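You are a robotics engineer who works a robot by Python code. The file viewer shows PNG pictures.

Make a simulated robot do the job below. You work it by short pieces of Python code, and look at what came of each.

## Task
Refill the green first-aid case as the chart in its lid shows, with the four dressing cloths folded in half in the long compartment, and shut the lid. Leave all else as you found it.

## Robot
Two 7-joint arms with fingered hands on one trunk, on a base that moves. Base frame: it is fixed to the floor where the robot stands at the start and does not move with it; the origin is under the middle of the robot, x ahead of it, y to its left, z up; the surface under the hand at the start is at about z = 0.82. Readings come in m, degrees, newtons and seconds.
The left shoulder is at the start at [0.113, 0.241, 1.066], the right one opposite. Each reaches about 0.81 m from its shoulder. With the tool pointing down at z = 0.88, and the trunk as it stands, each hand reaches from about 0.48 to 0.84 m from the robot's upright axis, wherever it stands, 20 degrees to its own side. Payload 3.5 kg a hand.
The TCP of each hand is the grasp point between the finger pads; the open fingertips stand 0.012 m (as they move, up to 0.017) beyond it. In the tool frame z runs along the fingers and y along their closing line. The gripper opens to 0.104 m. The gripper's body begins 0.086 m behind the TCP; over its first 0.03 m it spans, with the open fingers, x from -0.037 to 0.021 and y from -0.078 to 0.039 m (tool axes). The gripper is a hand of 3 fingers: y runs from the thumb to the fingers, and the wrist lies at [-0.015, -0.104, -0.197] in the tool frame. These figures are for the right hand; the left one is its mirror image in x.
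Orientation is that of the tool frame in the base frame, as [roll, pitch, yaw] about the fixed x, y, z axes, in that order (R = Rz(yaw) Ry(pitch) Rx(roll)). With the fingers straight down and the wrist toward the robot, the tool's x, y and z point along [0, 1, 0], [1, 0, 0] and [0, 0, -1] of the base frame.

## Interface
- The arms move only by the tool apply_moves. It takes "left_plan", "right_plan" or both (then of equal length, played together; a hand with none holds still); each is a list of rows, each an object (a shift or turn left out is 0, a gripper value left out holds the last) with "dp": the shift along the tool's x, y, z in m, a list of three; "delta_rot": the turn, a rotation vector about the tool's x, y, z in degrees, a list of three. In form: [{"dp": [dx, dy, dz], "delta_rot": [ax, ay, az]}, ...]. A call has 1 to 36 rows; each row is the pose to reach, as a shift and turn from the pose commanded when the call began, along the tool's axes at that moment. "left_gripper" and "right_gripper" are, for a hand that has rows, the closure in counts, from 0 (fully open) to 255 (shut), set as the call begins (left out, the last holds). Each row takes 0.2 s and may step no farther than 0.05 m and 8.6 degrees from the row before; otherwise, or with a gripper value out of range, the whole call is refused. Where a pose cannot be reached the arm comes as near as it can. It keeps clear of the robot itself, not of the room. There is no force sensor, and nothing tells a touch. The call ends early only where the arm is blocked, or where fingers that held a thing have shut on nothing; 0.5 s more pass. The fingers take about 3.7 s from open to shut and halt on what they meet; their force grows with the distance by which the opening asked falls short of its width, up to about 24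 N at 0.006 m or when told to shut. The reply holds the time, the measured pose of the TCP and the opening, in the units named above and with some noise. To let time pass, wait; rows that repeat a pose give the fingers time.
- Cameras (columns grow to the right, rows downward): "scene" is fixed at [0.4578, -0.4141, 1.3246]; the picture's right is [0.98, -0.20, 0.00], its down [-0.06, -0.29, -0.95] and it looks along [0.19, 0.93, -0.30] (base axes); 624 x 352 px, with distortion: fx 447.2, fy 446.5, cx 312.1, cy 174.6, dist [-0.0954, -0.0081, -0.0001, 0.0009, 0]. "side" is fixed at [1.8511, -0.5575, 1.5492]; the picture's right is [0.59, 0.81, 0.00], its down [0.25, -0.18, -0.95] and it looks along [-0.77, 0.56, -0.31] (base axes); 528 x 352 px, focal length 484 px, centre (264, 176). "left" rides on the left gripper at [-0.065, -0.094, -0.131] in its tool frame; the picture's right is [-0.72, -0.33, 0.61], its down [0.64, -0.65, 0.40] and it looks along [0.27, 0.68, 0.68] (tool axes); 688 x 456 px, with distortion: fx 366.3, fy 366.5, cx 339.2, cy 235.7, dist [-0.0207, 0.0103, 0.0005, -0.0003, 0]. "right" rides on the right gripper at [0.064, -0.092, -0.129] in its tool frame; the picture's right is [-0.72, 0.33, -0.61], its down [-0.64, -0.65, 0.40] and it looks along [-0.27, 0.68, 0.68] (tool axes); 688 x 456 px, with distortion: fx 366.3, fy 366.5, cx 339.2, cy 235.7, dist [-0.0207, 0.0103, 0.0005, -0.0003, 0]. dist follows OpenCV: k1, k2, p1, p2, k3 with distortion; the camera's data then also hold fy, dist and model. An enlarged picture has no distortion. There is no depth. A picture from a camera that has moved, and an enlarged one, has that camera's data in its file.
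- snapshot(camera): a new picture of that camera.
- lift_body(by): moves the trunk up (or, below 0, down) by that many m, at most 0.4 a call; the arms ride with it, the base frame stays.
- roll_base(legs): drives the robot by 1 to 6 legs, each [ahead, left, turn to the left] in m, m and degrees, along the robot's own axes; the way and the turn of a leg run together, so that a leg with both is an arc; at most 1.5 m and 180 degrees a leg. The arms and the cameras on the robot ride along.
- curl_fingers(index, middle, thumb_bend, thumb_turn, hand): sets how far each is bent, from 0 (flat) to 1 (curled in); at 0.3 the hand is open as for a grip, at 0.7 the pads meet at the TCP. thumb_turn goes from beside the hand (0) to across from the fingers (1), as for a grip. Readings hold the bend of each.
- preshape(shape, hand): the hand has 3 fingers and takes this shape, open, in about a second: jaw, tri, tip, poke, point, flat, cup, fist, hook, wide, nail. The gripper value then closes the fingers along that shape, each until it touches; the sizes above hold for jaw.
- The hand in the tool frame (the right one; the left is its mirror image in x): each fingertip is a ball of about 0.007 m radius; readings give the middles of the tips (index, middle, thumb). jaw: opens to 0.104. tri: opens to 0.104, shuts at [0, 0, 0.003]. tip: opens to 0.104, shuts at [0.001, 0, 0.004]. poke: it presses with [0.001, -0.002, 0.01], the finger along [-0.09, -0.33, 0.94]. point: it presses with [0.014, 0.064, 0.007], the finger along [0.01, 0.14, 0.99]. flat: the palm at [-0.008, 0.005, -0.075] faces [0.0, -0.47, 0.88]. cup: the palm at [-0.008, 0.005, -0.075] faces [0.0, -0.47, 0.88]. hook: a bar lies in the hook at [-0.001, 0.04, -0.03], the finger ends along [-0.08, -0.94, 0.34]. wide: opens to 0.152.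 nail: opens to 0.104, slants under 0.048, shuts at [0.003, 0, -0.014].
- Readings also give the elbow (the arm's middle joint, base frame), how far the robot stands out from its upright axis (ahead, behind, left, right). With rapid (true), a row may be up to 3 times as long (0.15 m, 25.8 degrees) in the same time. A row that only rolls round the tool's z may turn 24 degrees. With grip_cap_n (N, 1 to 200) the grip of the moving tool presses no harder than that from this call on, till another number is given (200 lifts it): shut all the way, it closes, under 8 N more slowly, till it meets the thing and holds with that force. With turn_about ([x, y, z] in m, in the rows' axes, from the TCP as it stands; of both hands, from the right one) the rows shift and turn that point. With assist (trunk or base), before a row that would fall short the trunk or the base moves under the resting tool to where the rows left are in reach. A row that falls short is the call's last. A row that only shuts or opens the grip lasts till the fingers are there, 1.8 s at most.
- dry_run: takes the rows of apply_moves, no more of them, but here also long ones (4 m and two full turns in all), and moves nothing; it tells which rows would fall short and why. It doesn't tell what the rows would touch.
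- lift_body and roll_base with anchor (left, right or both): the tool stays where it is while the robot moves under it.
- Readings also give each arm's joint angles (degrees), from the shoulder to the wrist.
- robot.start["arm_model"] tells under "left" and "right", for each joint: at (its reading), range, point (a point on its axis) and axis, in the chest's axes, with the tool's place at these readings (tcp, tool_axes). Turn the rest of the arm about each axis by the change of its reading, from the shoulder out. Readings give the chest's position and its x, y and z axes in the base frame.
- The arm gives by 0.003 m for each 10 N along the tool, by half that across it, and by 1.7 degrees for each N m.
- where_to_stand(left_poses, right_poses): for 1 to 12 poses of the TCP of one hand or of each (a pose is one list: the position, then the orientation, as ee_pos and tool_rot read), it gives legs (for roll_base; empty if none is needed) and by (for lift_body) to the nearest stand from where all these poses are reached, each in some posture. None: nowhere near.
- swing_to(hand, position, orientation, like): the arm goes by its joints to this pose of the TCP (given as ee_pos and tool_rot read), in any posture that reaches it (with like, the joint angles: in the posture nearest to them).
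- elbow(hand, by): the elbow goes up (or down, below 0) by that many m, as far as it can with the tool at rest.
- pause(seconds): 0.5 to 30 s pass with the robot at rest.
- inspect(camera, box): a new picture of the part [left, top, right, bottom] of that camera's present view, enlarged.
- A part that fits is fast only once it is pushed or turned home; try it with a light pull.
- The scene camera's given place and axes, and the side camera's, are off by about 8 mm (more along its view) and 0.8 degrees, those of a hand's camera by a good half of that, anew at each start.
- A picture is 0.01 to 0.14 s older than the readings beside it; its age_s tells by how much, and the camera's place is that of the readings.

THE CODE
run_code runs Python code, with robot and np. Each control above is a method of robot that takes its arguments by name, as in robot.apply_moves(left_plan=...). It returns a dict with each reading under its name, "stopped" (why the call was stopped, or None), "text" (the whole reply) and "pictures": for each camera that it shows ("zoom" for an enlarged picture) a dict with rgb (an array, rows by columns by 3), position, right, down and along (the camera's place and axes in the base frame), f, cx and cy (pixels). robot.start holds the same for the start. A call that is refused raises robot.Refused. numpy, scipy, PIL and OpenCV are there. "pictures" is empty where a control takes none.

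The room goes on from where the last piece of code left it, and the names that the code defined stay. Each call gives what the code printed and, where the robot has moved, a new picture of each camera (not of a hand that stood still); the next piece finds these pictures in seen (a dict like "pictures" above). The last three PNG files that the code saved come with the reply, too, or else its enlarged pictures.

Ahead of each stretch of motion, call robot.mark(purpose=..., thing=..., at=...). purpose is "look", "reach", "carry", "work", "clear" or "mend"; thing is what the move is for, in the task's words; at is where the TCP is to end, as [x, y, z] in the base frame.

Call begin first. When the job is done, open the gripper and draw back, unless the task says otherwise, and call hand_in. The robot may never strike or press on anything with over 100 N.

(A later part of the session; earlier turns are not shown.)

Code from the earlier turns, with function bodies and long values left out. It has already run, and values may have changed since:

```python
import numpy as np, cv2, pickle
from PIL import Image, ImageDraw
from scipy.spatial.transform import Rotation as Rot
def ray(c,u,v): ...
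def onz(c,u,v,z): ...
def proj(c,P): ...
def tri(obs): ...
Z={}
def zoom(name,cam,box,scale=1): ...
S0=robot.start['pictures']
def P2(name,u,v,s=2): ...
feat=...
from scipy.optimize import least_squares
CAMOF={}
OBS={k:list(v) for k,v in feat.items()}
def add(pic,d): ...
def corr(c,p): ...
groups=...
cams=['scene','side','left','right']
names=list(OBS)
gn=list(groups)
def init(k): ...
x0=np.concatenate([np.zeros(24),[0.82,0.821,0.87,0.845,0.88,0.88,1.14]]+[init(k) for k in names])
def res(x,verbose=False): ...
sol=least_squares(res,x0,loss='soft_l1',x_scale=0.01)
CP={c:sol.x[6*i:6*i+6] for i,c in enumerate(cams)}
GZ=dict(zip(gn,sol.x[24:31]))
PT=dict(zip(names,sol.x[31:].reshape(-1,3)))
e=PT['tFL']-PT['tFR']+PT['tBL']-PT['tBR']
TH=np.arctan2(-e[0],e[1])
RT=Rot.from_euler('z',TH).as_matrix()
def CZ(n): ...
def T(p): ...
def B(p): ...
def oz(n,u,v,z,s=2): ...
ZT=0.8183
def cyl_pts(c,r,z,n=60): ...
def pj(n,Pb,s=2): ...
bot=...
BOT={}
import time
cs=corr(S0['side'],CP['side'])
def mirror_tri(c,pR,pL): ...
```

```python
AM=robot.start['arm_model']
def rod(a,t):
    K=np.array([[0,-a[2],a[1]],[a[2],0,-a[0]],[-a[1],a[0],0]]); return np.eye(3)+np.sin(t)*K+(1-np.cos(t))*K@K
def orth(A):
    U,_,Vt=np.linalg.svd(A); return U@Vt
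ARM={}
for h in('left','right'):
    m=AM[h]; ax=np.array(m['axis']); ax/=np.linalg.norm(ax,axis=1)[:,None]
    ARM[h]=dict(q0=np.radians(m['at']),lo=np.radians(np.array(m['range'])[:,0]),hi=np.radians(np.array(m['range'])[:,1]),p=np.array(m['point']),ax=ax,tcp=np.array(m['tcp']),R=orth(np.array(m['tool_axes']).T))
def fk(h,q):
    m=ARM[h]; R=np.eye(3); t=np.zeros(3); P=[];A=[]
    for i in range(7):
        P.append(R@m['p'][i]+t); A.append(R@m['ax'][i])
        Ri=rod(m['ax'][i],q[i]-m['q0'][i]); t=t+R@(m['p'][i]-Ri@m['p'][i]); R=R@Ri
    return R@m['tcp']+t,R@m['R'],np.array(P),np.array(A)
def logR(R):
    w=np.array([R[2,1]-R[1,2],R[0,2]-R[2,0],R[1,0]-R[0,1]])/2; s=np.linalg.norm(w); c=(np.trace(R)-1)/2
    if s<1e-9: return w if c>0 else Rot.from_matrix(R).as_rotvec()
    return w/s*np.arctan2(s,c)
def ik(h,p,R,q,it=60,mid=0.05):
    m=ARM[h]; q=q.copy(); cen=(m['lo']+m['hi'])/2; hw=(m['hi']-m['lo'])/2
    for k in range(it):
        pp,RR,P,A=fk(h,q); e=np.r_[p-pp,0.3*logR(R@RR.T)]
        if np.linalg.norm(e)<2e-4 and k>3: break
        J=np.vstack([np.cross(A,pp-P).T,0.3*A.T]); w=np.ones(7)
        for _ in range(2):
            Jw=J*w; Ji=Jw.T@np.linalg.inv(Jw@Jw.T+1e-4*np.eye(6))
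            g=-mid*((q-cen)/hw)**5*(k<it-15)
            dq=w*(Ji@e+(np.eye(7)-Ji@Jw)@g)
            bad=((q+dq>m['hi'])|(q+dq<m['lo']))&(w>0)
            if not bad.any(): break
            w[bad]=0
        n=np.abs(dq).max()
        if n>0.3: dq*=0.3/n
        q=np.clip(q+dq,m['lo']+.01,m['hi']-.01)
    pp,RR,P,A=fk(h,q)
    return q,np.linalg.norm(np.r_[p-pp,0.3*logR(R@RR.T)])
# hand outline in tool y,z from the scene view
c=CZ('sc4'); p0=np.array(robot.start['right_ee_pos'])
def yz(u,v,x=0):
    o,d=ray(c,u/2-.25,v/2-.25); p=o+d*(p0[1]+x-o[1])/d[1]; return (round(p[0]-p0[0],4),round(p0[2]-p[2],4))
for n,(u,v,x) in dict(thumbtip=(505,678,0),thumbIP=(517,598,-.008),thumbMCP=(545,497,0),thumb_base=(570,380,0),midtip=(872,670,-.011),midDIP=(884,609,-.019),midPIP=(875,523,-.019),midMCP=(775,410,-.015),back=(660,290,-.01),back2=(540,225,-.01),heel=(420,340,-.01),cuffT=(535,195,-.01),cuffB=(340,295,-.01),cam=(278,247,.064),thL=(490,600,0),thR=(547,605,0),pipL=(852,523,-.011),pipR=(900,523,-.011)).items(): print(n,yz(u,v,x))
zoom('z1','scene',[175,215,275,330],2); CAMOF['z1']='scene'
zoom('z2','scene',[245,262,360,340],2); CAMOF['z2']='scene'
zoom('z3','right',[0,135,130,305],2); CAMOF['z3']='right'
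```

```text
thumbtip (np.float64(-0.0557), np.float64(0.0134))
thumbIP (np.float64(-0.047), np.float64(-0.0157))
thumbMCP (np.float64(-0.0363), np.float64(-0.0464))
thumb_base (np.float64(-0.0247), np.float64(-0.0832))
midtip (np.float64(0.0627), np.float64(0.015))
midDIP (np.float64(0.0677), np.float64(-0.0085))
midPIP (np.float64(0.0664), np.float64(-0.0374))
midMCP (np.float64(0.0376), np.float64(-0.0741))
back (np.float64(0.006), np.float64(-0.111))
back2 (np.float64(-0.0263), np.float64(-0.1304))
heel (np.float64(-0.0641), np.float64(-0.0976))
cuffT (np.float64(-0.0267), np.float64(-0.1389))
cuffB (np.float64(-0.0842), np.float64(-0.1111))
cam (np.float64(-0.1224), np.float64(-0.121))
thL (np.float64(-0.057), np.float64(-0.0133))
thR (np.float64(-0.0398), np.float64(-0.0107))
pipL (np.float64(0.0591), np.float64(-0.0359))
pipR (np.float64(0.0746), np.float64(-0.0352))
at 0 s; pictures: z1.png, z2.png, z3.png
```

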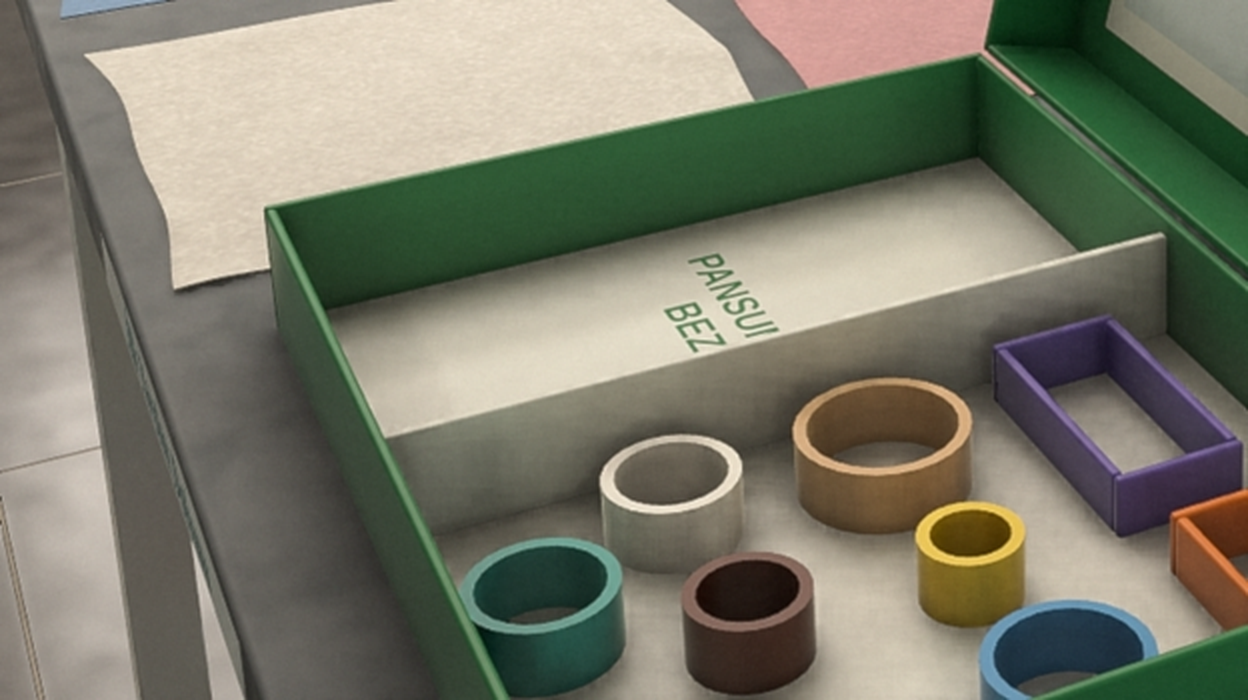

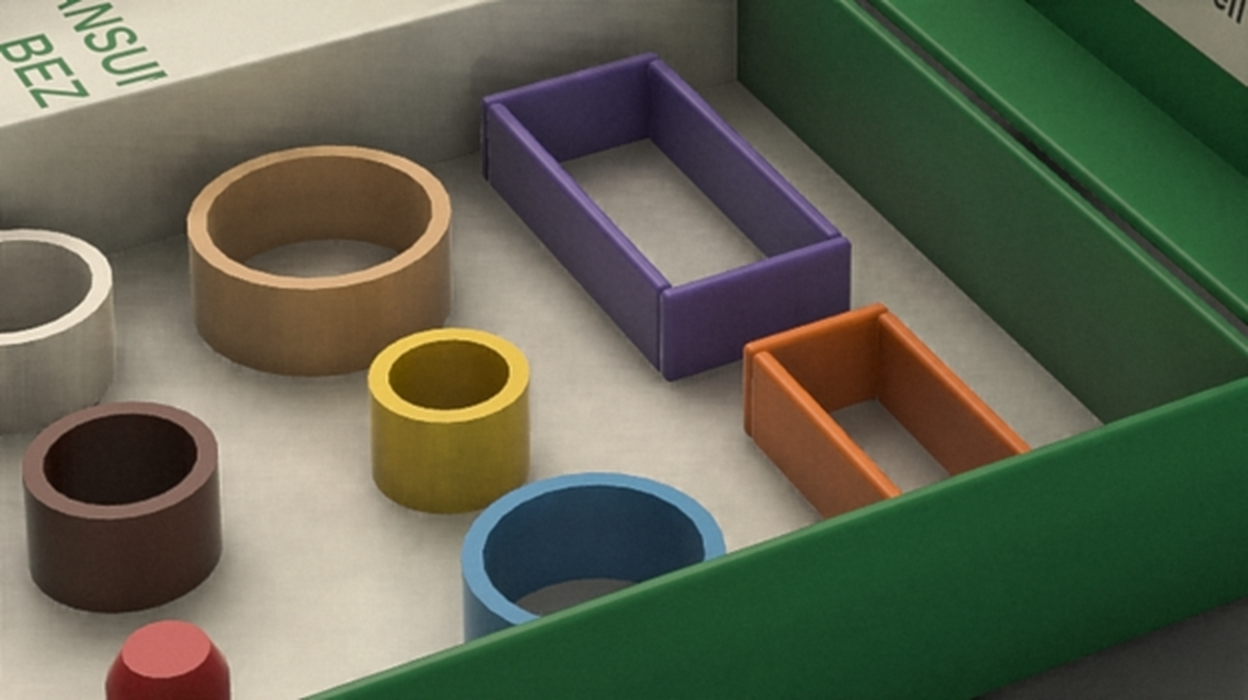

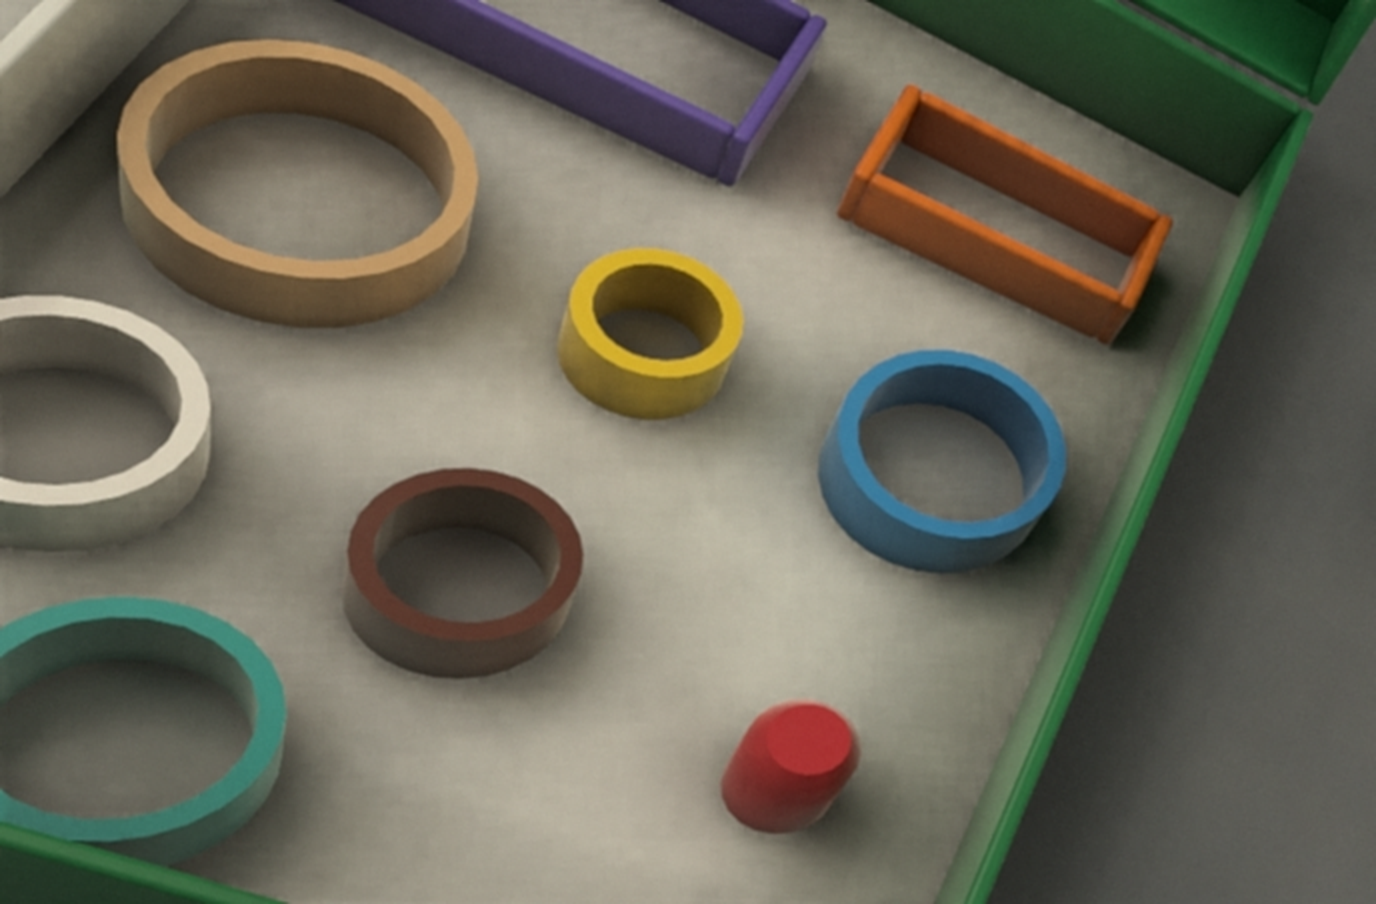

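```python
def Rz(d): return rod([0,0,1],np.radians(d))
def Ry(d): return rod([0,1,0],np.radians(d))
def Rx(d): return rod([1,0,0],np.radians(d))
RD=np.array([[0,1,0],[1,0,0],[0,0,-1.]]).T
def tool(yaw,pitch=0,roll=0):
    # yaw: heading of tool y in table frame; pitch>0: wrist lower, fingers point ahead; roll>0: hand leans to its right
    return Rz(yaw)@Rx(roll)@Ry(-pitch)@RD
CH0=(np.array([0.0936,0,1.0713]),Ry(15.07))
def chestT(st,ch=CH0):
    R=Rz(st[2]); return np.array([st[0],st[1],0])+R@ch[0],R@ch[1]
def seg(a,b,ra,rb,n):
    t=np.linspace(0,1,n)[:,None]; return np.hstack([np.array(a)*(1-t)+np.array(b)*t,ra*(1-t)+rb*t])
def hand_sph(h,w):
    s=[]; f=w/0.104
    ty=w/2+0.007; tz=0.004+0.004*np.sin(np.pi*min(f,1))
    for x,xm in((0.006,0.012),(-0.011,-0.016)):
        pip=[(x+xm)/2,0.042+0.024*f,-0.031-0.008*f]
        s+=[seg([x,ty,tz],pip,0.0075,0.009,6),seg(pip,[xm,0.036,-0.076],0.009,0.011,5)]
    s+=[seg([0,-ty,tz],[0,-0.022-0.016*f,-0.046],0.0075,0.011,7),seg([0,-0.022-0.016*f,-0.046],[0,-0.027,-0.08],0.014,0.017,4)]
    for x in(-0.02,0.005): s+=[seg([x,0.025,-0.085],[x,-0.045,-0.115],0.015,0.024,6)]
    s+=[np.array([[-0.015,-0.06,-0.135,0.042],[-0.015,-0.08,-0.163,0.042],[-0.015,-0.104,-0.197,0.052],[0.069,-0.102,-0.139,0.02],[0.04,-0.095,-0.15,0.012]])]
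    s=np.vstack(s)
    if h=='left': s[:,0]*=-1
    return s
def dbox(P,c,hs,R=None):
    d=P-c
    if R is not None: d=d@R
    q=np.abs(d)-hs; return np.linalg.norm(np.maximum(q,0),axis=1)+np.minimum(q.max(1),0)
def dcyl(P,c,r,z0,z1):
    q=np.stack([np.linalg.norm(P[:,:2]-np.array(c[:2]),axis=1)-r,np.abs(P[:,2]-(z0+z1)/2)-(z1-z0)/2],1)
    return np.linalg.norm(np.maximum(q,0),axis=1)+np.minimum(q.max(1),0)
ZF=0.8225; HINGE=np.array([0.7295,0.175,0.8675]); LIDANG=104.0
def lid_boxes(ang):
    R=Ry(ang); out=[]
    for c,hs in(([-.1425,0,.0425],[.1425,.191,.0015]),([-.1425,.189,.022],[.1425,.002,.022]),([-.1425,-.189,.022],[.1425,.002,.022]),([-.002,0,.022],[.002,.191,.022]),([-.283,0,.022],[.002,.191,.022]),([-.294,0,.012],[.009,.04,.005])):
        out.append((HINGE+R@np.array(c),np.array(hs),R))
    return out
ITEMS={'sargi':['c',(0.528,-0.218),.024,.072,ZT],'gauze':['c',(0.652,-0.117),.017,.057,ZT],'flaster':['c',(0.869,-0.252),.024,.028,ZT],
'orange':['b',(0.7465,-0.223),(.012,.030),.069,ZT,38.0],'purple':['b',(0.8385,-0.1445),(.017,.0415),.066,ZT,-35.0],
'brown':['c',(0.791,0.154),.014,.070,ZT],'blue':['c',(0.810,0.264),.0205,.080,ZT],'teal':['c',(0.900,0.204),.0195,.057,ZT],'yellow':['c',(0.858,0.341),.012,.061,ZT]}
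HOLD={'flaster':(0.5127,0.026),'yellow':(0.5975,0.093),'brown':(0.529,0.0976),'sargi':(0.597,0.1615),'gauze':(0.5287,0.1675),'teal':(0.4765,0.128),'blue':(0.597,0.027),'purple':(0.672,0.143),'orange':(0.671,0.039)}
def clear(S,items=None,skip=(),lid=None,table=True):
    P=S[:,:3]; r=S[:,3]; D={}
    if table: D['table']=dbox(P,np.array([.6765,.331,ZT-.05]),np.array([.2765,.639,.05]))
    zc=(ZT+.867)/2; hz=(.867-ZT)/2
    D['case']=np.min([dbox(P,np.array(c),np.array(hs)) for c,hs in(([.446,.175,zc],[.002,.191,hz]),([.727,.175,zc],[.002,.191,hz]),([.5865,-.014,zc],[.1425,.002,hz]),([.5865,.364,zc],[.1425,.002,hz]),([.5865,.204,zc-.003],[.1425,.002,hz-.003]))],0)
    D['lid']=np.min([dbox(P,*b) for b in lid_boxes(LIDANG if lid is None else lid)],0)
    for k,v in (ITEMS if items is None else items).items():
        if k in skip: continue
        if v[0]=='c': D[k]=dcyl(P,v[1],v[2],v[4],v[4]+v[3])
        else: D[k]=dbox(P,np.r_[v[1],v[4]+v[3]/2],np.r_[v[2],v[3]/2],Rz(v[5]))
    k=min(D,key=lambda k:(D[k]-r).min()); return round(float((D[k]-r).min()),4),k
def handS(h,p,R,w):
    s=hand_sph(h,w); s[:,:3]=s[:,:3]@R.T+p; return s
def armS(h,q,st,ch=CH0):
    cp,cR=chestT(st,ch); _,_,P,_=fk(h,q); s=np.vstack([seg(P[1],P[3],.055,.058,6),seg(P[3],P[5],.055,.042,7)])
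    selfd=(dbox(s[2:,:3],np.array([-.0,0,-.14]),np.array([.06,.13,.18]))-.055-s[2:,3]).min()
    selfd=min(selfd,(np.linalg.norm(s[2:,:3]-np.array([-.02,0,.2]),axis=1)-.11-s[2:,3]).min())
    s[:,:3]=s[:,:3]@cR.T+cp; return s,selfd
rng=np.random.default_rng(0)
def margin(h,q): m=ARM[h]; return np.degrees(np.minimum(q-m['lo'],m['hi']-q)).min()
def solve(h,p,R,st,q=None,ch=CH0,**k):
    cp,cR=chestT(st,ch); return ik(h,cR.T@(np.array(p)-cp),cR.T@R,ARM[h]['q0'] if q is None else q,**k)
SEEDS={'left':[ARM['left']['q0'],np.radians([70,50,-60,70,60,-60,0]),np.radians([110,40,70,70,80,80,90])],'right':[ARM['right']['q0']]}
print(np.degrees(ARM['left']['q0']),np.degrees(ARM['right']['q0']))
for h in('left','right'):
  for x in(.45,.6,.75):
    p=np.array([x,.24 if h=='left' else -.24,.88]); out=[]
    for i in range(14):
        q,e=solve(h,p,tool(0),(0,0,0),rng.uniform(ARM[h]['lo'],ARM[h]['hi']),it=90)
        if e<1e-3:
            s,sd=armS(h,q,(0,0,0)); out.append((np.degrees(q).round(0),s[5,:3].round(2),round(sd,3)))
    print(h,x,len(out))
    for o in out[:7]: print('   ',*o)
zoom('z4','left',[130,340,245,456],2); CAMOF['z4']='left'
```

```text
[ 78.22 122.72 -15.77 119.24 122.03 -87.34  16.44] [152.85  -0.1  -78.95  87.54 -79.28 101.28 -90.16]
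left 0.45 0
left 0.6 4
    [ 60. -22.  22. 109. 155. 107. 152.] [0.33 0.14 0.88] -0.018
    [  63.   35.  -29.  109.   36. -100.   35.] [0.32 0.4  0.91] 0.072
    [ 60. -22.  22. 109. 155. 107. 152.] [0.33 0.14 0.88] -0.018
    [  63.   34.  -29.  109. -144.  100. -145.] [0.32 0.4  0.91] 0.072
left 0.75 3
    [ 126.   23. -135.   59.  105.  -39.   36.] [0.39 0.34 1.15] 0.05
    [ 97.  28. -70.  59.  58. -67.  30.] [0.39 0.36 1.04] 0.062
    [ 120.   26. -121.   59.  -87.   45. -143.] [0.39 0.35 1.13] 0.056
right 0.45 0
right 0.6 7
    [-38. 136.  43. 109.  70. -46.  74.] [ 0.31 -0.43  1.19] 0.08
    [ -62.  127.   76.  109. -117.   65. -116.] [ 0.31 -0.47  1.1 ] 0.092
    [ 59. -19.  19. 109. 159. 108. 155.] [ 0.33 -0.15  0.88] -0.013
    [-31. 143.  32. 109.  73. -38.  78.] [ 0.31 -0.41  1.22] 0.073
    [  63.   34.  -28.  109.   35. -101.   34.] [ 0.32 -0.4   0.91] 0.071
    [ -30.  145.   30.  109. -107.   36. -101.] [ 0.31 -0.4   1.23] 0.071
    [101.  54. -83. 109.  58. -74.  58.] [ 0.31 -0.47  1.06] 0.094
right 0.75 5
    [ 83.  18. -34.  59.  31. -80.  17.] [ 0.39 -0.32  0.98] 0.051
    [107.  30. -92.  59.  72. -58.  35.] [ 0.39 -0.37  1.08] 0.062
    [ 78.   0.   3.  59.  -1. -85.  -3.] [ 0.39 -0.24  0.95] 0.026
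    [ 112.   29. -102.   59. -101.   54. -144.] [ 0.39 -0.36  1.09] 0.061
    [ 118.   27. -116.   59.  -91.   48. -143.] [ 0.39 -0.36  1.12] 0.057
at 0 s; pictures: z4.png
```

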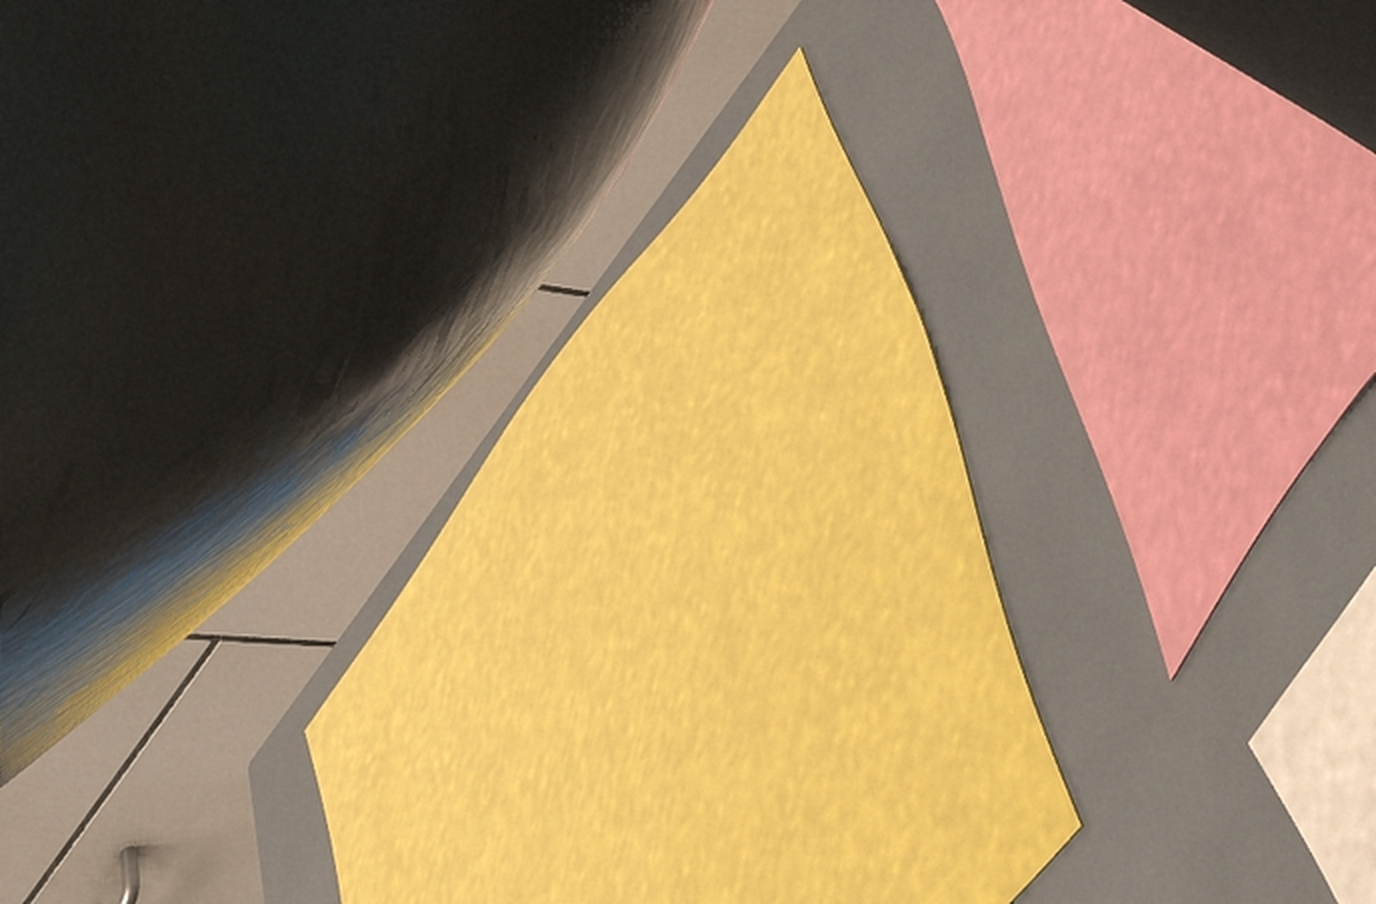

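```python
SEEDS={'left':[np.radians(x) for x in([100,54,-83,100,58,-74,58],[70,35,-35,100,36,-95,35],[110,80,-90,100,80,-60,60])],
       'right':[np.radians(x) for x in([100,54,-83,100,-122,74,-122],[130,20,-100,90,-90,70,-110],[110,80,-90,100,-100,60,-120])]}
def best(h,p,R,st,ch=CH0,w=0.03,items=None,skip=(),seeds=None):
    cp,cR=chestT(st,ch); sh=cp+cR@ARM[h]['p'][1]; wr=np.array(p)+R@np.array([-.015 if h=='right' else .015,-.104,-.197]); d=np.linalg.norm(wr-sh)
    if d>0.583 or d<0.2: return -99,None,d
    b=(-98,None,d)
    for s in (seeds or SEEDS[h]):
        q,e=solve(h,p,R,st,s,ch,it=45)
        if e<1e-3:
            S,sd=armS(h,q,st,ch); sc=min(margin(h,q),(sd-0.0)*400,clear(S,items,skip)[0]*400)
            if sc>b[0]: b=(round(sc,1),q,d)
            if sc>20: break
    return b
def torso_gap(st):
    c=np.array([[.115,.14],[.115,-.14],[-.05,.14],[-.05,-.14],[.125,0]]); P=c@Rz(st[2])[:2,:2].T+np.array(st[:2])
    g=(dbox(np.c_[P,np.full(5,.8)],np.array([.6765,.331,.8]),np.array([.2765,.639,.05]))-.05).min()
    legs=np.array([[.445,-.262],[.908,-.262],[.445,.924],[.908,.924]])
    return round(min(g,(np.linalg.norm(legs-np.array(st[:2]),axis=1)-.25-.03).min()),3)
CL={'white':(.54,.532),'pink':(.812,.535),'blue':(.539,.823),'yellow':(.812,.824)}
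HS=.095
def pair(c,yaw,z,pitch=0):
    d=Rz(yaw)@np.array([0,HS,0]); c=np.r_[c,z]; return [('left',c+d,tool(yaw,pitch)),('right',c-d,tool(yaw,pitch))]
sets={'place':pair((.5865,.23),-90,.94)+pair((.5865,.32),-90,.84)}
for k,c in CL.items():
    sets[k+'0']=pair(c,0,.83); sets[k+'90']=pair(c,-90,.83)
t=time.time()
for hd in(-15,-30,-45,-60):
    a0=0.2
    while torso_gap((a0,.6,hd))<0.025: a0-=.005
    for b0 in(.5,.6,.7,.8,.9,1.0,1.1):
        st=(a0,b0,hd); o={k:min(best(h,p,R,st)[0] for h,p,R in v) for k,v in sets.items()}
        print(np.round(st,3),torso_gap(st),{k:float(v) for k,v in o.items() if v>0})
print(time.time()-t)
```

```text
[  0.175   0.5   -15.   ] 0.028 {'place': 5.6, 'pink0': 2.6}
[  0.175   0.6   -15.   ] 0.028 {'pink0': 13.7}
[  0.175   0.7   -15.   ] 0.028 {'white90': 4.7, 'pink0': 16.8}
[  0.175   0.8   -15.   ] 0.017 {'pink0': 8.7, 'yellow0': 4.0}
[  0.175   0.9   -15.   ] -0.009 {'yellow0': 14.8}
[  0.175   1.    -15.   ] 0.0 {'blue90': 5.9, 'yellow0': 20.3}
[  0.175   1.1   -15.   ] 0.042 {'yellow0': 7.0}
[  0.155   0.5   -30.   ] 0.025 {}
[  0.155   0.6   -30.   ] 0.025 {'place': 9.2}
[  0.155   0.7   -30.   ] 0.025 {}
[  0.155   0.8   -30.   ] 0.025 {'white0': 5.4, 'white90': 8.9}
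[  0.155   0.9   -30.   ] 0.011 {'white0': 2.9, 'white90': 12.2}
[  0.155   1.    -30.   ] 0.02 {}
[  0.155   1.1   -30.   ] 0.059 {'blue0': 8.4, 'blue90': 9.8}
[  0.145   0.5   -45.   ] 0.025 {}
[  0.145   0.6   -45.   ] 0.025 {}
[  0.145   0.7   -45.   ] 0.025 {'place': 6.7}
[  0.145   0.8   -45.   ] 0.025 {}
[  0.145   0.9   -45.   ] 0.021 {'white0': 10.1, 'white90': 9.7}
[  0.145   1.    -45.   ] 0.029 {'white90': 15.4}
[  0.145   1.1   -45.   ] 0.068 {'blue0': 2.1}
[  0.145   0.5   -60.   ] 0.026 {}
[  0.145   0.6   -60.   ] 0.026 {}
[  0.145   0.7   -60.   ] 0.026 {}
[  0.145   0.8   -60.   ] 0.026 {}
[  0.145   0.9   -60.   ] 0.021 {}
[  0.145   1.    -60.   ] 0.026 {'white90': 5.1}
[  0.145   1.1   -60.   ] 0.068 {'white90': 9.0}
6.441490888595581
at 0 s; pictures: none, as the robot has not moved
```

```python
p0=np.array(robot.start['right_ee_pos'])
def dry_abs(p):
    d=RD.T@(np.array(p)-p0)
    return robot.dry_run(right_plan=[{'dp':d.tolist()}])['text'].split('\n')[0]
for z in(1.4,1.15,0.75,0.6):
    for x in(.66,.70,.74,.78,.82,.86,.92,.98):
        print(z,x,dry_abs([x,-.24,z])[:260].replace('right hand would fall short: row 1 (row 1: ',''))
```

```text
1.4 0.66 the arm is stretched; short by 0.156 m and 0.0 degrees; the last pose is in reach with the trunk moved by 0.3 m; with assist the robot looks for a place from which the rows are in reach)
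1.4 0.7 the arm is stretched; short by 0.191 m and 0.0 degrees; the last pose is in reach with the trunk moved by 0.45 m; with assist the robot looks for a place from which the rows are in reach)
1.4 0.74 the arm is stretched; short by 0.224 m and 0.0 degrees; no clear posture reaches the last pose from here; it does with the base 0.2 m ahead and 0.0 to the left and the trunk moved by 0.15; with assist the robot looks 
1.4 0.78 the arm is stretched; short by 0.259 m and 0.0 degrees; no clear posture reaches the last pose from here; it does with the base 0.2 m ahead and 0.0 to the left and the trunk moved by 0.3; with assist the robot looks f
1.4 0.82 the arm is stretched; short by 0.293 m and 0.0 degrees; no clear posture reaches the last pose from here; it does with the base 0.2 m ahead and 0.0 to the left and the trunk moved by 0.3; with assist the robot looks f
1.4 0.86 the arm is stretched; short by 0.33 m and 0.0 degrees; no clear posture reaches the last pose from here; it does with the base 0.3 m ahead and 0.0 to the left and the trunk moved by 0.3; with assist the robot looks fo
1.4 0.92 the arm is stretched; short by 0.384 m and 0.0 degrees; no clear posture reaches the last pose from here; it does with the base 0.3 m ahead and 0.0 to the left and the trunk moved by 0.3; with assist the robot looks f
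1.4 0.98 the arm is stretched; short by 0.438 m and 0.0 degrees; no clear posture reaches the last pose from here; it does with the base 0.45 m ahead and 0.0 to the left and the trunk moved by 0.15; with assist the robot looks
1.15 0.66 every row is in reach
1.15 0.7 every row is in reach
1.15 0.74 joint 7 at its end (1 is at the shoulder); short by 0.015 m and 0.0 degrees; no clear posture reaches the last pose from here; it does with the base 0.1 m ahead and 0.0 to the left; it does with the tool turned by [0.
1.15 0.78 joint 7 at its end (1 is at the shoulder); short by 0.069 m and 0.0 degrees; no clear posture reaches the last pose from here; it does with the base 0.1 m ahead and 0.0 to the left; it does with the tool turned by [0.
1.15 0.82 the arm is stretched; short by 0.12 m and 0.0 degrees; no clear posture reaches the last pose from here; it does with the base 0.2 m ahead and 0.0 to the left; with assist the robot looks for a place from which the ro
1.15 0.86 the arm is stretched; short by 0.17 m and 0.0 degrees; no clear posture reaches the last pose from here; it does with the base 0.2 m ahead and 0.0 to the left; with assist the robot looks for a place from which the ro
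1.15 0.92 the arm is stretched; short by 0.242 m and 0.0 degrees; no clear posture reaches the last pose from here; it does with the base 0.3 m ahead and 0.0 to the left; with assist the robot looks for a place from which the r
1.15 0.98 the arm is stretched; short by 0.31 m and 0.0 degrees; no clear posture reaches the last pose from here; it does with the base 0.3 m ahead and 0.0 to the left; with assist the robot looks for a place from which the ro
0.75 0.66 every row is in reach
0.75 0.7 every row is in reach
0.75 0.74 every row is in reach
0.75 0.78 every row is in reach
0.75 0.82 the arm is stretched; short by 0.042 m and 0.0 degrees; the last pose is in reach with the trunk moved by -0.15 m; with assist the robot looks for a place from which the rows are in reach)
0.75 0.86 the arm is stretched; short by 0.094 m and 0.0 degrees; the last pose is in reach with the trunk moved by -0.15 m; with assist the robot looks for a place from which the rows are in reach)
0.75 0.92 the arm is stretched; short by 0.173 m and 0.0 degrees; no clear posture reaches the last pose from here; it does with the base 0.1 m ahead and 0.0 to the left and the trunk moved by -0.15; with assist the robot looks
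0.75 0.98 the arm is stretched; short by 0.249 m and 0.0 degrees; no clear posture reaches the last pose from here; it does with the base 0.2 m ahead and 0.0 to the left and the trunk moved by -0.15; with assist the robot looks
0.6 0.66 every row is in reach
0.6 0.7 every row is in reach
0.6 0.74 the arm is stretched; short by 0.006 m and 0.0 degrees; the last pose is in reach with the trunk moved by -0.1 m; with assist the robot looks for a place from which the rows are in reach)
0.6 0.78 the arm is stretched; short by 0.053 m and 0.0 degrees; the last pose is in reach with the trunk moved by -0.15 m; with assist the robot looks for a place from which the rows are in reach)
0.6 0.82 the arm is stretched; short by 0.097 m and 0.0 degrees; the last pose is in reach with the trunk moved by -0.1 m; with assist the robot looks for a place from which the rows are in reach)
0.6 0.86 the arm is stretched; short by 0.145 m and 0.0 degrees; no clear posture reaches the last pose from here; it does with the base 0.1 m ahead and 0.0 to the left and the trunk moved by -0.15; with assist the robot looks
0.6 0.92 the arm is stretched; short by 0.217 m and 0.0 degrees; no clear posture reaches the last pose from here; it does with the base 0.2 m ahead and 0.0 to the left and the trunk moved by -0.15; with assist the robot looks
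0.6 0.98 the arm is stretched; short by 0.287 m and 0.0 degrees; no clear posture reaches the last pose from here; it does with the base 0.2 m ahead and 0.0 to the left and the trunk moved by -0.15; with assist the robot looks
at 0 s; pictures: scene, side
```

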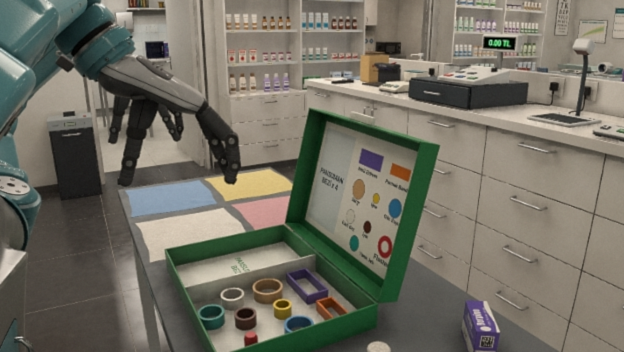

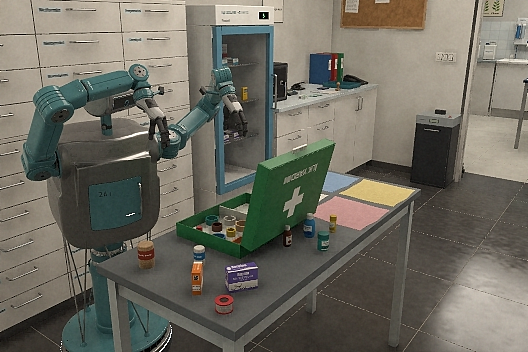

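```python
def chl(l,k=90):
    bow=max(0,15.07-k*l); return (np.array([0.36*np.sin(np.radians(bow)),0,1.0713+l]),Ry(bow))
NAT=[np.radians(x) for x in([100,54,-83,100,58,-74,58],[70,35,-35,100,36,-95,35],[110,80,-90,100,80,-60,60],[30,50,-40,110,30,-60,40])]
SEEDS={'left':NAT,'right':NAT}
t=time.time()
for l in(0.12,0.2,0.28):
  ch=chl(l); print('lift',l)
  for hd in(-15,-30,-45):
   for a0 in(.1,.18):
    for b0 in(.45,.55,.65,.75,.85,.95):
        st=(a0,b0,hd); o={k:min(best(h,p,R,st,ch)[0] for h,p,R in v) for k,v in sets.items()}
        o={k:float(v) for k,v in o.items() if v>4}
        if o: print(' ',st,o)
print(time.time()-t)
```

```text
lift 0.12
  (0.1, 0.45, -15) {'white0': 5.8}
  (0.1, 0.55, -15) {'white0': 16.4}
  (0.1, 0.65, -15) {'white0': 23.2}
  (0.1, 0.75, -15) {'white0': 11.3, 'blue0': 7.0}
  (0.1, 0.85, -15) {'blue0': 17.1}
  (0.1, 0.95, -15) {'blue0': 22.2}
  (0.18, 0.55, -15) {'white0': 4.3}
  (0.18, 0.65, -15) {'white0': 16.6, 'pink0': 6.8}
  (0.18, 0.75, -15) {'white0': 8.0, 'pink0': 6.3}
  (0.18, 0.85, -15) {'blue0': 5.2}
  (0.18, 0.95, -15) {'blue0': 16.7, 'yellow0': 7.6}
  (0.1, 0.55, -30) {'white0': 4.6}
  (0.1, 0.65, -30) {'white0': 15.9}
  (0.1, 0.75, -30) {'white0': 21.9, 'white90': 4.6}
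  (0.1, 0.85, -30) {'white0': 11.1, 'blue0': 5.2}
  (0.1, 0.95, -30) {'blue0': 16.8}
  (0.18, 0.55, -30) {'place': 7.8}
  (0.18, 0.65, -30) {'white0': 7.6}
  (0.18, 0.75, -30) {'white0': 13.5}
  (0.18, 0.85, -30) {'white0': 6.8, 'white90': 8.2}
  (0.18, 0.95, -30) {'blue0': 9.0}
  (0.1, 0.75, -45) {'white0': 8.2}
  (0.1, 0.85, -45) {'white0': 10.0}
  (0.18, 0.65, -45) {'place': 7.0}
  (0.18, 0.75, -45) {'white0': 8.0}
  (0.18, 0.85, -45) {'white0': 15.6, 'white90': 9.9}
  (0.18, 0.95, -45) {'white0': 7.7, 'white90': 13.3}
lift 0.2
  (0.1, 0.55, -15) {'white0': 13.4}
  (0.1, 0.65, -15) {'white0': 19.4}
  (0.1, 0.75, -15) {'white0': 6.5}
  (0.1, 0.85, -15) {'blue0': 14.5}
  (0.1, 0.95, -15) {'blue0': 18.3}
  (0.18, 0.45, -15) {'white0': 4.5}
  (0.18, 0.55, -15) {'white0': 17.5}
  (0.18, 0.65, -15) {'white0': 17.6}
  (0.18, 0.75, -15) {'white0': 4.8, 'blue0': 5.8}
  (0.18, 0.85, -15) {'blue0': 18.6}
  (0.18, 0.95, -15) {'blue0': 16.4}
  (0.1, 0.65, -30) {'white0': 10.3}
  (0.1, 0.75, -30) {'white0': 16.6}
  (0.1, 0.85, -30) {'white0': 5.2}
  (0.1, 0.95, -30) {'blue0': 11.1}
  (0.18, 0.55, -30) {'white0': 7.7}
  (0.18, 0.65, -30) {'white0': 18.0}
  (0.18, 0.75, -30) {'white0': 14.5, 'white90': 6.4}
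  (0.18, 0.85, -30) {'blue0': 8.8}
  (0.18, 0.95, -30) {'blue0': 18.9}
  (0.18, 0.65, -45) {'white0': 6.5}
  (0.18, 0.75, -45) {'white0': 12.5}
  (0.18, 0.85, -45) {'white0': 13.8, 'white90': 5.8}
  (0.18, 0.95, -45) {'blue0': 7.3}
lift 0.28
  (0.1, 0.55, -15) {'white0': 7.8}
  (0.1, 0.65, -15) {'white0': 14.6}
  (0.1, 0.85, -15) {'blue0': 8.9}
  (0.1, 0.95, -15) {'blue0': 13.4}
  (0.18, 0.55, -15) {'white0': 13.2}
  (0.18, 0.65, -15) {'white0': 13.7}
  (0.18, 0.85, -15) {'blue0': 14.4}
  (0.18, 0.95, -15) {'blue0': 12.5}
  (0.1, 0.75, -30) {'white0': 8.6}
  (0.18, 0.65, -30) {'white0': 13.0}
  (0.18, 0.75, -30) {'white0': 10.3}
  (0.18, 0.95, -30) {'blue0': 13.9}
  (0.18, 0.75, -45) {'white0': 5.4}
18.556174516677856
at 0 s; pictures: none, as the robot has not moved
```

```python
FLIP=[np.radians(x) for x in([100,54,-83,100,-122,74,-122],[130,20,-100,90,-90,70,-110],[110,80,-90,100,-100,60,-120])]
def det(h,p,R,st,ch=CH0,seeds=None,items=None,skip=()):
    s,q,d=best(h,p,R,st,ch,seeds=seeds,items=items,skip=skip)
    if q is None: return f'-- d={d:.2f}'
    S,sd=armS(h,q,st,ch); return f'{np.degrees(q).round(0).astype(int)} m={margin(h,q):.0f} self={sd:.3f} env={clear(S,items,skip)} d={d:.2f}'
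for st,l in(((.12,.55,-25),0),((.05,.55,-30),0),((.1,.5,-20),0.08)):
    print(st,l)
    for h,p,R in sets['place']: print('  ',h,p.round(2),det(h,p,R,st,chl(l)))
print('opposed')
def opp(c,z,far='left'):
    s=1 if far=='left' else -1
    return [('left',np.array([c[0]+s*HS,c[1],z]),tool(-90)),('right',np.array([c[0]-s*HS,c[1],z]),tool(90))]
for far in('left','right'):
  S2={'place':opp((.5865,.23),.94,far)+opp((.5865,.32),.84,far)}
  for k,c in CL.items(): S2[k]=opp(c,.83,far)
  for l in(0,0.1):
    for hd in((0,-15) if far=='left' else (0,15)):
      for a0 in(.02,.1,.175):
        for b0 in(.3,.42,.54,.66,.8):
            st=(a0,b0,hd); o={k:min(best(h,p,R,st,chl(l))[0] for h,p,R in v) for k,v in S2.items()}
            o={k:float(v) for k,v in o.items() if v>8}
            if o: print(far,l,st,o)
```

```text
(0.12, 0.55, -25) 0
   left [0.68 0.23 0.94] [107   5 -76  55  93 -67 -16] m=28 self=0.022 env=(0.0589, 'lid') d=0.54
   right [0.49 0.23 0.94] [ 143   16 -115  114  101  -98  150] m=17 self=0.037 env=(0.2297, 'case') d=0.37
   left [0.68 0.32 0.84] [ 97  25 -83  82  89 -56 -11] m=48 self=0.057 env=(0.0516, 'lid') d=0.48
   right [0.49 0.32 0.84] [ 121    2 -109  109   92 -104  168] m=4 self=0.012 env=(0.138, 'case') d=0.38
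(0.05, 0.55, -30) 0
   left [0.68 0.23 0.94] [110   7 -82  36 105 -67 -33] m=30 self=0.024 env=(0.0589, 'lid') d=0.57
   right [0.49 0.23 0.94] [ 128    5 -104   88   88 -108  137] m=7 self=0.017 env=(0.2297, 'case') d=0.46
   left [0.68 0.32 0.84] [ 96  30 -80  69  96 -58 -26] m=53 self=0.064 env=(0.0516, 'lid') d=0.51
   right [0.49 0.32 0.84] [ 117  -10 -108   84   86 -104  150] m=11 self=-0.007 env=(0.138, 'case') d=0.47
(0.1, 0.5, -20) 0.08
   left [0.68 0.23 0.94] [ 96  -9 -84  21 109 -63 -46] m=14 self=-0.000 env=(0.0591, 'lid') d=0.58
   right [0.49 0.23 0.94] [ 117   13 -113  104   89 -102  156] m=13 self=0.034 env=(0.2297, 'case') d=0.40
   left [0.68 0.32 0.84] [ 87  15 -92  56 106 -49 -39] m=38 self=0.042 env=(0.0515, 'lid') d=0.54
   right [0.49 0.32 0.84] [  94   -1 -107   92   75 -109  164] m=6 self=0.016 env=(0.138, 'case') d=0.44
opposed
left 0 (0.02, 0.42, 0) {'white': 14.0}
left 0 (0.02, 0.54, 0) {'white': 14.1}
left 0 (0.02, 0.8, 0) {'blue': 17.5}
left 0 (0.1, 0.3, 0) {'place': 9.0}
left 0 (0.1, 0.42, 0) {'white': 13.7}
left 0 (0.1, 0.54, 0) {'white': 10.2}
left 0 (0.1, 0.8, 0) {'blue': 13.5}
left 0 (0.175, 0.42, 0) {'white': 10.4}
left 0 (0.02, 0.54, -15) {'white': 14.1}
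left 0 (0.02, 0.66, -15) {'white': 20.3}
left 0 (0.02, 0.8, -15) {'blue': 10.5}
left 0 (0.1, 0.3, -15) {'place': 12.2}
left 0 (0.1, 0.42, -15) {'place': 13.4}
left 0 (0.1, 0.54, -15) {'white': 16.9}
left 0 (0.1, 0.66, -15) {'white': 18.5}
left 0 (0.1, 0.8, -15) {'blue': 13.0}
left 0 (0.175, 0.3, -15) {'place': 13.5}
left 0 (0.175, 0.42, -15) {'place': 12.6}
left 0 (0.175, 0.54, -15) {'white': 10.8}
left 0 (0.175, 0.8, -15) {'blue': 12.7}
left 0.1 (0.1, 0.42, 0) {'white': 13.2}
left 0.1 (0.1, 0.54, 0) {'white': 15.0}
left 0.1 (0.1, 0.8, 0) {'blue': 18.3}
left 0.1 (0.175, 0.3, 0) {'place': 10.7}
left 0.1 (0.175, 0.42, 0) {'white': 12.6}
left 0.1 (0.175, 0.54, 0) {'white': 13.8}
left 0.1 (0.175, 0.8, 0) {'blue': 17.0}
left 0.1 (0.02, 0.54, -15) {'white': 10.8}
left 0.1 (0.1, 0.3, -15) {'place': 10.4}
left 0.1 (0.1, 0.54, -15) {'white': 15.9}
left 0.1 (0.1, 0.66, -15) {'white': 18.7}
left 0.1 (0.1, 0.8, -15) {'blue': 12.3}
left 0.1 (0.175, 0.3, -15) {'place': 13.9}
left 0.1 (0.175, 0.42, -15) {'place': 14.8}
left 0.1 (0.175, 0.54, -15) {'white': 18.4}
left 0.1 (0.175, 0.66, -15) {'white': 20.2}
left 0.1 (0.175, 0.8, -15) {'blue': 14.4}
right 0 (0.02, 0.54, 0) {'white': 15.8}
right 0 (0.02, 0.66, 0) {'white': 12.0}
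right 0 (0.02, 0.8, 0) {'blue': 12.5}
right 0 (0.1, 0.3, 0) {'place': 16.6}
right 0 (0.1, 0.54, 0) {'white': 11.9}
right 0 (0.1, 0.66, 0) {'white': 11.7}
right 0 (0.1, 0.8, 0) {'blue': 8.5}
right 0 (0.175, 0.66, 0) {'white': 8.4}
right 0 (0.02, 0.42, 15) {'white': 22.1}
right 0 (0.02, 0.54, 15) {'white': 12.3}
right 0 (0.02, 0.66, 15) {'blue': 16.0}
right 0 (0.02, 0.8, 15) {'blue': 15.8}
right 0 (0.1, 0.3, 15) {'white': 11.9}
right 0 (0.1, 0.42, 15) {'white': 18.9}
right 0 (0.1, 0.54, 15) {'white': 14.9}
right 0 (0.1, 0.66, 15) {'blue': 17.9}
right 0 (0.1, 0.8, 15) {'blue': 18.8}
right 0 (0.175, 0.54, 15) {'white': 12.8}
right 0 (0.175, 0.8, 15) {'blue': 8.9}
right 0.1 (0.1, 0.54, 0) {'white': 16.6}
right 0.1 (0.1, 0.66, 0) {'white': 11.2}
right 0.1 (0.1, 0.8, 0) {'blue': 13.4}
right 0.1 (0.175, 0.3, 0) {'place': 17.0}
right 0.1 (0.175, 0.54, 0) {'white': 15.4}
right 0.1 (0.175, 0.66, 0) {'white': 10.5}
right 0.1 (0.175, 0.8, 0) {'blue': 12.2}
right 0.1 (0.02, 0.42, 15) {'white': 9.7}
right 0.1 (0.02, 0.54, 15) {'white': 9.1}
right 0.1 (0.02, 0.8, 15) {'blue': 12.6}
right 0.1 (0.1, 0.42, 15) {'white': 20.5}
right 0.1 (0.1, 0.54, 15) {'white': 14.0}
right 0.1 (0.1, 0.66, 15) {'blue': 14.3}
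right 0.1 (0.1, 0.8, 15) {'blue': 17.6}
right 0.1 (0.175, 0.3, 15) {'place': 8.4, 'white': 9.0}
right 0.1 (0.175, 0.42, 15) {'white': 20.4}
right 0.1 (0.175, 0.54, 15) {'white': 16.4}
right 0.1 (0.175, 0.66, 15) {'blue': 18.2}
right 0.1 (0.175, 0.8, 15) {'blue': 20.2}
at 0 s; pictures: none, as the robot has not moved
```

```python
SEEDS={'left':NAT,'right':FLIP+[np.radians([130,10,-110,100,-85,100,-30])]}
def best(h,p,R,st,ch=CH0,w=0.03,items=None,skip=(),seeds=None):
    cp,cR=chestT(st,ch); sh=cp+cR@ARM[h]['p'][1]; wr=np.array(p)+R@np.array([-.015 if h=='right' else .015,-.104,-.197]); d=np.linalg.norm(wr-sh)
    if d>0.58 or d<0.2: return -99,None,d
    b=(-98,None,d)
    for s in (seeds or SEEDS[h]):
        q,e=solve(h,p,R,st,s,ch,it=45)
        if e<1e-3:
            S,sd=armS(h,q,st,ch); sc=min(margin(h,q),(sd+0.01)*500,clear(S,items,skip)[0]*500)
            if sc>b[0]: b=(round(sc,1),q,d)
            if sc>20: break
    return b
sets['place']=pair((.5865,.23),-90,.94,10)+pair((.5865,.32),-90,.84,15)
for l in(0,0.1):
  ch=chl(l); print('lift',l)
  for hd in(-5,-15,-25,-35):
   for a0 in(.02,.09,.16):
    for b0 in(.42,.5,.58,.66,.74,.82,.9,.98):
        st=(a0,b0,hd); o={k:min(best(h,p,R,st,ch)[0] for h,p,R in v) for k,v in sets.items()}
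        o={k:float(v) for k,v in o.items() if v>8}
        if o: print(' ',st,o)
```

```text
lift 0
  (0.02, 0.42, -5) {'white0': 11.0}
  (0.02, 0.5, -5) {'white0': 14.0}
  (0.02, 0.58, -5) {'white0': 20.9}
  (0.02, 0.66, -5) {'white0': 20.7, 'white90': 12.1, 'blue0': 9.3}
  (0.02, 0.74, -5) {'white0': 14.1, 'blue0': 11.3}
  (0.02, 0.82, -5) {'blue0': 16.1}
  (0.02, 0.9, -5) {'blue0': 21.8}
  (0.02, 0.98, -5) {'blue0': 20.4}
  (0.09, 0.5, -5) {'pink0': 11.9}
  (0.09, 0.58, -5) {'white0': 8.3, 'pink0': 21.1}
  (0.09, 0.66, -5) {'white90': 13.3, 'pink0': 16.2}
  (0.09, 0.82, -5) {'yellow0': 16.8}
  (0.09, 0.9, -5) {'yellow0': 24.2}
  (0.09, 0.98, -5) {'blue90': 16.6, 'yellow0': 9.9}
  (0.16, 0.42, -5) {'pink0': 9.5}
  (0.16, 0.5, -5) {'pink0': 21.0}
  (0.16, 0.58, -5) {'pink0': 21.0}
  (0.16, 0.66, -5) {'white90': 9.0, 'pink0': 21.0}
  (0.16, 0.74, -5) {'pink0': 9.8, 'yellow0': 14.8}
  (0.16, 0.82, -5) {'yellow0': 26.4}
  (0.16, 0.9, -5) {'yellow0': 30.6}
  (0.16, 0.98, -5) {'yellow0': 18.6}
  (0.02, 0.58, -15) {'white0': 11.0}
  (0.02, 0.66, -15) {'white0': 21.9}
  (0.02, 0.74, -15) {'white0': 22.4, 'white90': 15.3}
  (0.02, 0.82, -15) {'white0': 13.3}
  (0.02, 0.9, -15) {'blue0': 14.3}
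  (0.02, 0.98, -15) {'blue0': 21.9}
  (0.09, 0.66, -15) {'white0': 10.9, 'pink0': 11.0}
  (0.09, 0.74, -15) {'white0': 16.0, 'white90': 16.5}
  (0.09, 0.82, -15) {'white0': 9.4}
  (0.09, 0.98, -15) {'blue0': 14.6, 'blue90': 8.3, 'yellow0': 13.8}
  (0.16, 0.58, -15) {'pink0': 17.6}
  (0.16, 0.66, -15) {'pink0': 21.0}
  (0.16, 0.74, -15) {'white90': 9.0, 'pink0': 21.0}
  (0.16, 0.82, -15) {'pink0': 10.9, 'yellow0': 10.8}
  (0.16, 0.9, -15) {'yellow0': 21.4}
  (0.16, 0.98, -15) {'blue90': 9.3, 'yellow0': 29.6}
  (0.02, 0.66, -25) {'white0': 11.3}
  (0.02, 0.74, -25) {'white0': 17.8}
  (0.02, 0.82, -25) {'white0': 18.7, 'white90': 15.3}
  (0.02, 0.9, -25) {'white0': 13.0}
  (0.02, 0.98, -25) {'blue0': 15.6}
  (0.09, 0.74, -25) {'white0': 11.2}
  (0.09, 0.82, -25) {'white0': 15.1, 'white90': 18.5}
  (0.09, 0.9, -25) {'white0': 9.3}
  (0.16, 0.66, -25) {'pink0': 9.3}
  (0.16, 0.74, -25) {'white0': 9.4, 'white90': 9.0, 'pink0': 16.3}
  (0.16, 0.82, -25) {'white90': 10.8}
  (0.16, 0.9, -25) {'white90': 8.1}
  (0.16, 0.98, -25) {'yellow0': 12.4}
  (0.02, 0.74, -35) {'white0': 14.0}
  (0.02, 0.82, -35) {'white0': 14.4}
  (0.02, 0.9, -35) {'white90': 14.1}
  (0.09, 0.82, -35) {'white0': 12.6, 'white90': 10.0}
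  (0.09, 0.9, -35) {'white0': 14.3, 'white90': 19.1}
  (0.16, 0.82, -35) {'white0': 14.3, 'white90': 13.5}
  (0.16, 0.9, -35) {'white0': 10.7, 'white90': 18.6}
  (0.16, 0.98, -35) {'white90': 12.3}
lift 0.1
  (0.02, 0.42, -5) {'white0': 15.4}
  (0.02, 0.5, -5) {'white0': 20.6}
  (0.02, 0.58, -5) {'white0': 20.4}
  (0.02, 0.66, -5) {'white0': 22.1}
  (0.02, 0.74, -5) {'white0': 10.9, 'blue0': 20.0}
  (0.02, 0.82, -5) {'blue0': 20.2}
  (0.02, 0.9, -5) {'blue0': 20.6}
  (0.02, 0.98, -5) {'blue0': 19.7}
  (0.09, 0.42, -5) {'white0': 15.1}
  (0.09, 0.5, -5) {'white0': 18.2}
  (0.09, 0.58, -5) {'white0': 19.6}
  (0.09, 0.66, -5) {'white0': 16.0, 'white90': 10.0, 'blue0': 9.2}
  (0.09, 0.74, -5) {'white0': 11.8, 'blue0': 15.5}
  (0.09, 0.82, -5) {'blue0': 20.3}
  (0.09, 0.9, -5) {'blue0': 17.7}
  (0.09, 0.98, -5) {'blue0': 16.2}
  (0.16, 0.5, -5) {'pink0': 12.3}
  (0.16, 0.58, -5) {'white0': 12.4, 'pink0': 21.0}
  (0.16, 0.66, -5) {'white90': 15.9, 'pink0': 14.4}
  (0.16, 0.74, -5) {'white0': 9.7}
  (0.16, 0.82, -5) {'yellow0': 17.2}
  (0.16, 0.9, -5) {'blue0': 10.5, 'yellow0': 22.8}
  (0.16, 0.98, -5) {'blue90': 14.7}
  (0.02, 0.5, -15) {'white0': 16.0}
  (0.02, 0.58, -15) {'white0': 23.7}
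  (0.02, 0.66, -15) {'white0': 26.2}
  (0.02, 0.74, -15) {'white0': 22.9, 'blue0': 8.1}
  (0.02, 0.82, -15) {'white0': 8.8, 'blue0': 20.3}
  (0.02, 0.9, -15) {'blue0': 24.3}
  (0.02, 0.98, -15) {'blue0': 27.6}
  (0.09, 0.5, -15) {'white0': 9.6}
  (0.09, 0.58, -15) {'white0': 16.7}
  (0.09, 0.66, -15) {'white0': 21.0}
  (0.09, 0.74, -15) {'white0': 21.1, 'white90': 12.0}
  (0.09, 0.82, -15) {'white0': 8.8, 'blue0': 11.5}
  (0.09, 0.9, -15) {'blue0': 20.2}
  (0.09, 0.98, -15) {'blue0': 20.1, 'blue90': 11.2}
  (0.16, 0.66, -15) {'white0': 12.8, 'pink0': 13.2}
  (0.16, 0.74, -15) {'white0': 16.0, 'white90': 19.8}
  (0.16, 0.9, -15) {'blue0': 10.0}
  (0.16, 0.98, -15) {'blue0': 13.0, 'blue90': 12.9, 'yellow0': 15.8}
  (0.02, 0.58, -25) {'white0': 14.8}
  (0.02, 0.66, -25) {'white0': 23.8}
  (0.02, 0.74, -25) {'white0': 25.8}
  (0.02, 0.82, -25) {'white0': 20.0}
  (0.02, 0.9, -25) {'blue0': 18.5}
  (0.02, 0.98, -25) {'blue0': 26.1}
  (0.09, 0.58, -25) {'white0': 8.2}
  (0.09, 0.66, -25) {'white0': 18.8}
  (0.09, 0.74, -25) {'white0': 22.8, 'white90': 10.0}
  (0.09, 0.82, -25) {'white0': 19.1, 'white90': 11.8}
  (0.09, 0.9, -25) {'blue0': 11.4}
  (0.09, 0.98, -25) {'blue0': 21.8}
  (0.16, 0.66, -25) {'white0': 10.4}
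  (0.16, 0.74, -25) {'white0': 14.9, 'white90': 12.1}
  (0.16, 0.82, -25) {'white0': 14.5, 'white90': 17.3}
  (0.16, 0.98, -25) {'blue0': 12.8}
  (0.02, 0.66, -35) {'white0': 10.2}
  (0.02, 0.74, -35) {'white0': 16.4}
  (0.02, 0.98, -35) {'blue0': 12.9}
  (0.09, 0.66, -35) {'white0': 10.1}
  (0.09, 0.74, -35) {'white0': 18.7}
  (0.09, 0.82, -35) {'white0': 21.2, 'white90': 13.6}
  (0.09, 0.98, -35) {'blue0': 14.4}
  (0.16, 0.66, -35) {'place': 8.7}
  (0.16, 0.74, -35) {'white0': 10.5}
  (0.16, 0.82, -35) {'white0': 21.1, 'white90': 13.7}
  (0.16, 0.9, -35) {'white0': 12.3, 'white90': 18.2}
at 0 s; pictures: none, as the robot has not moved
```

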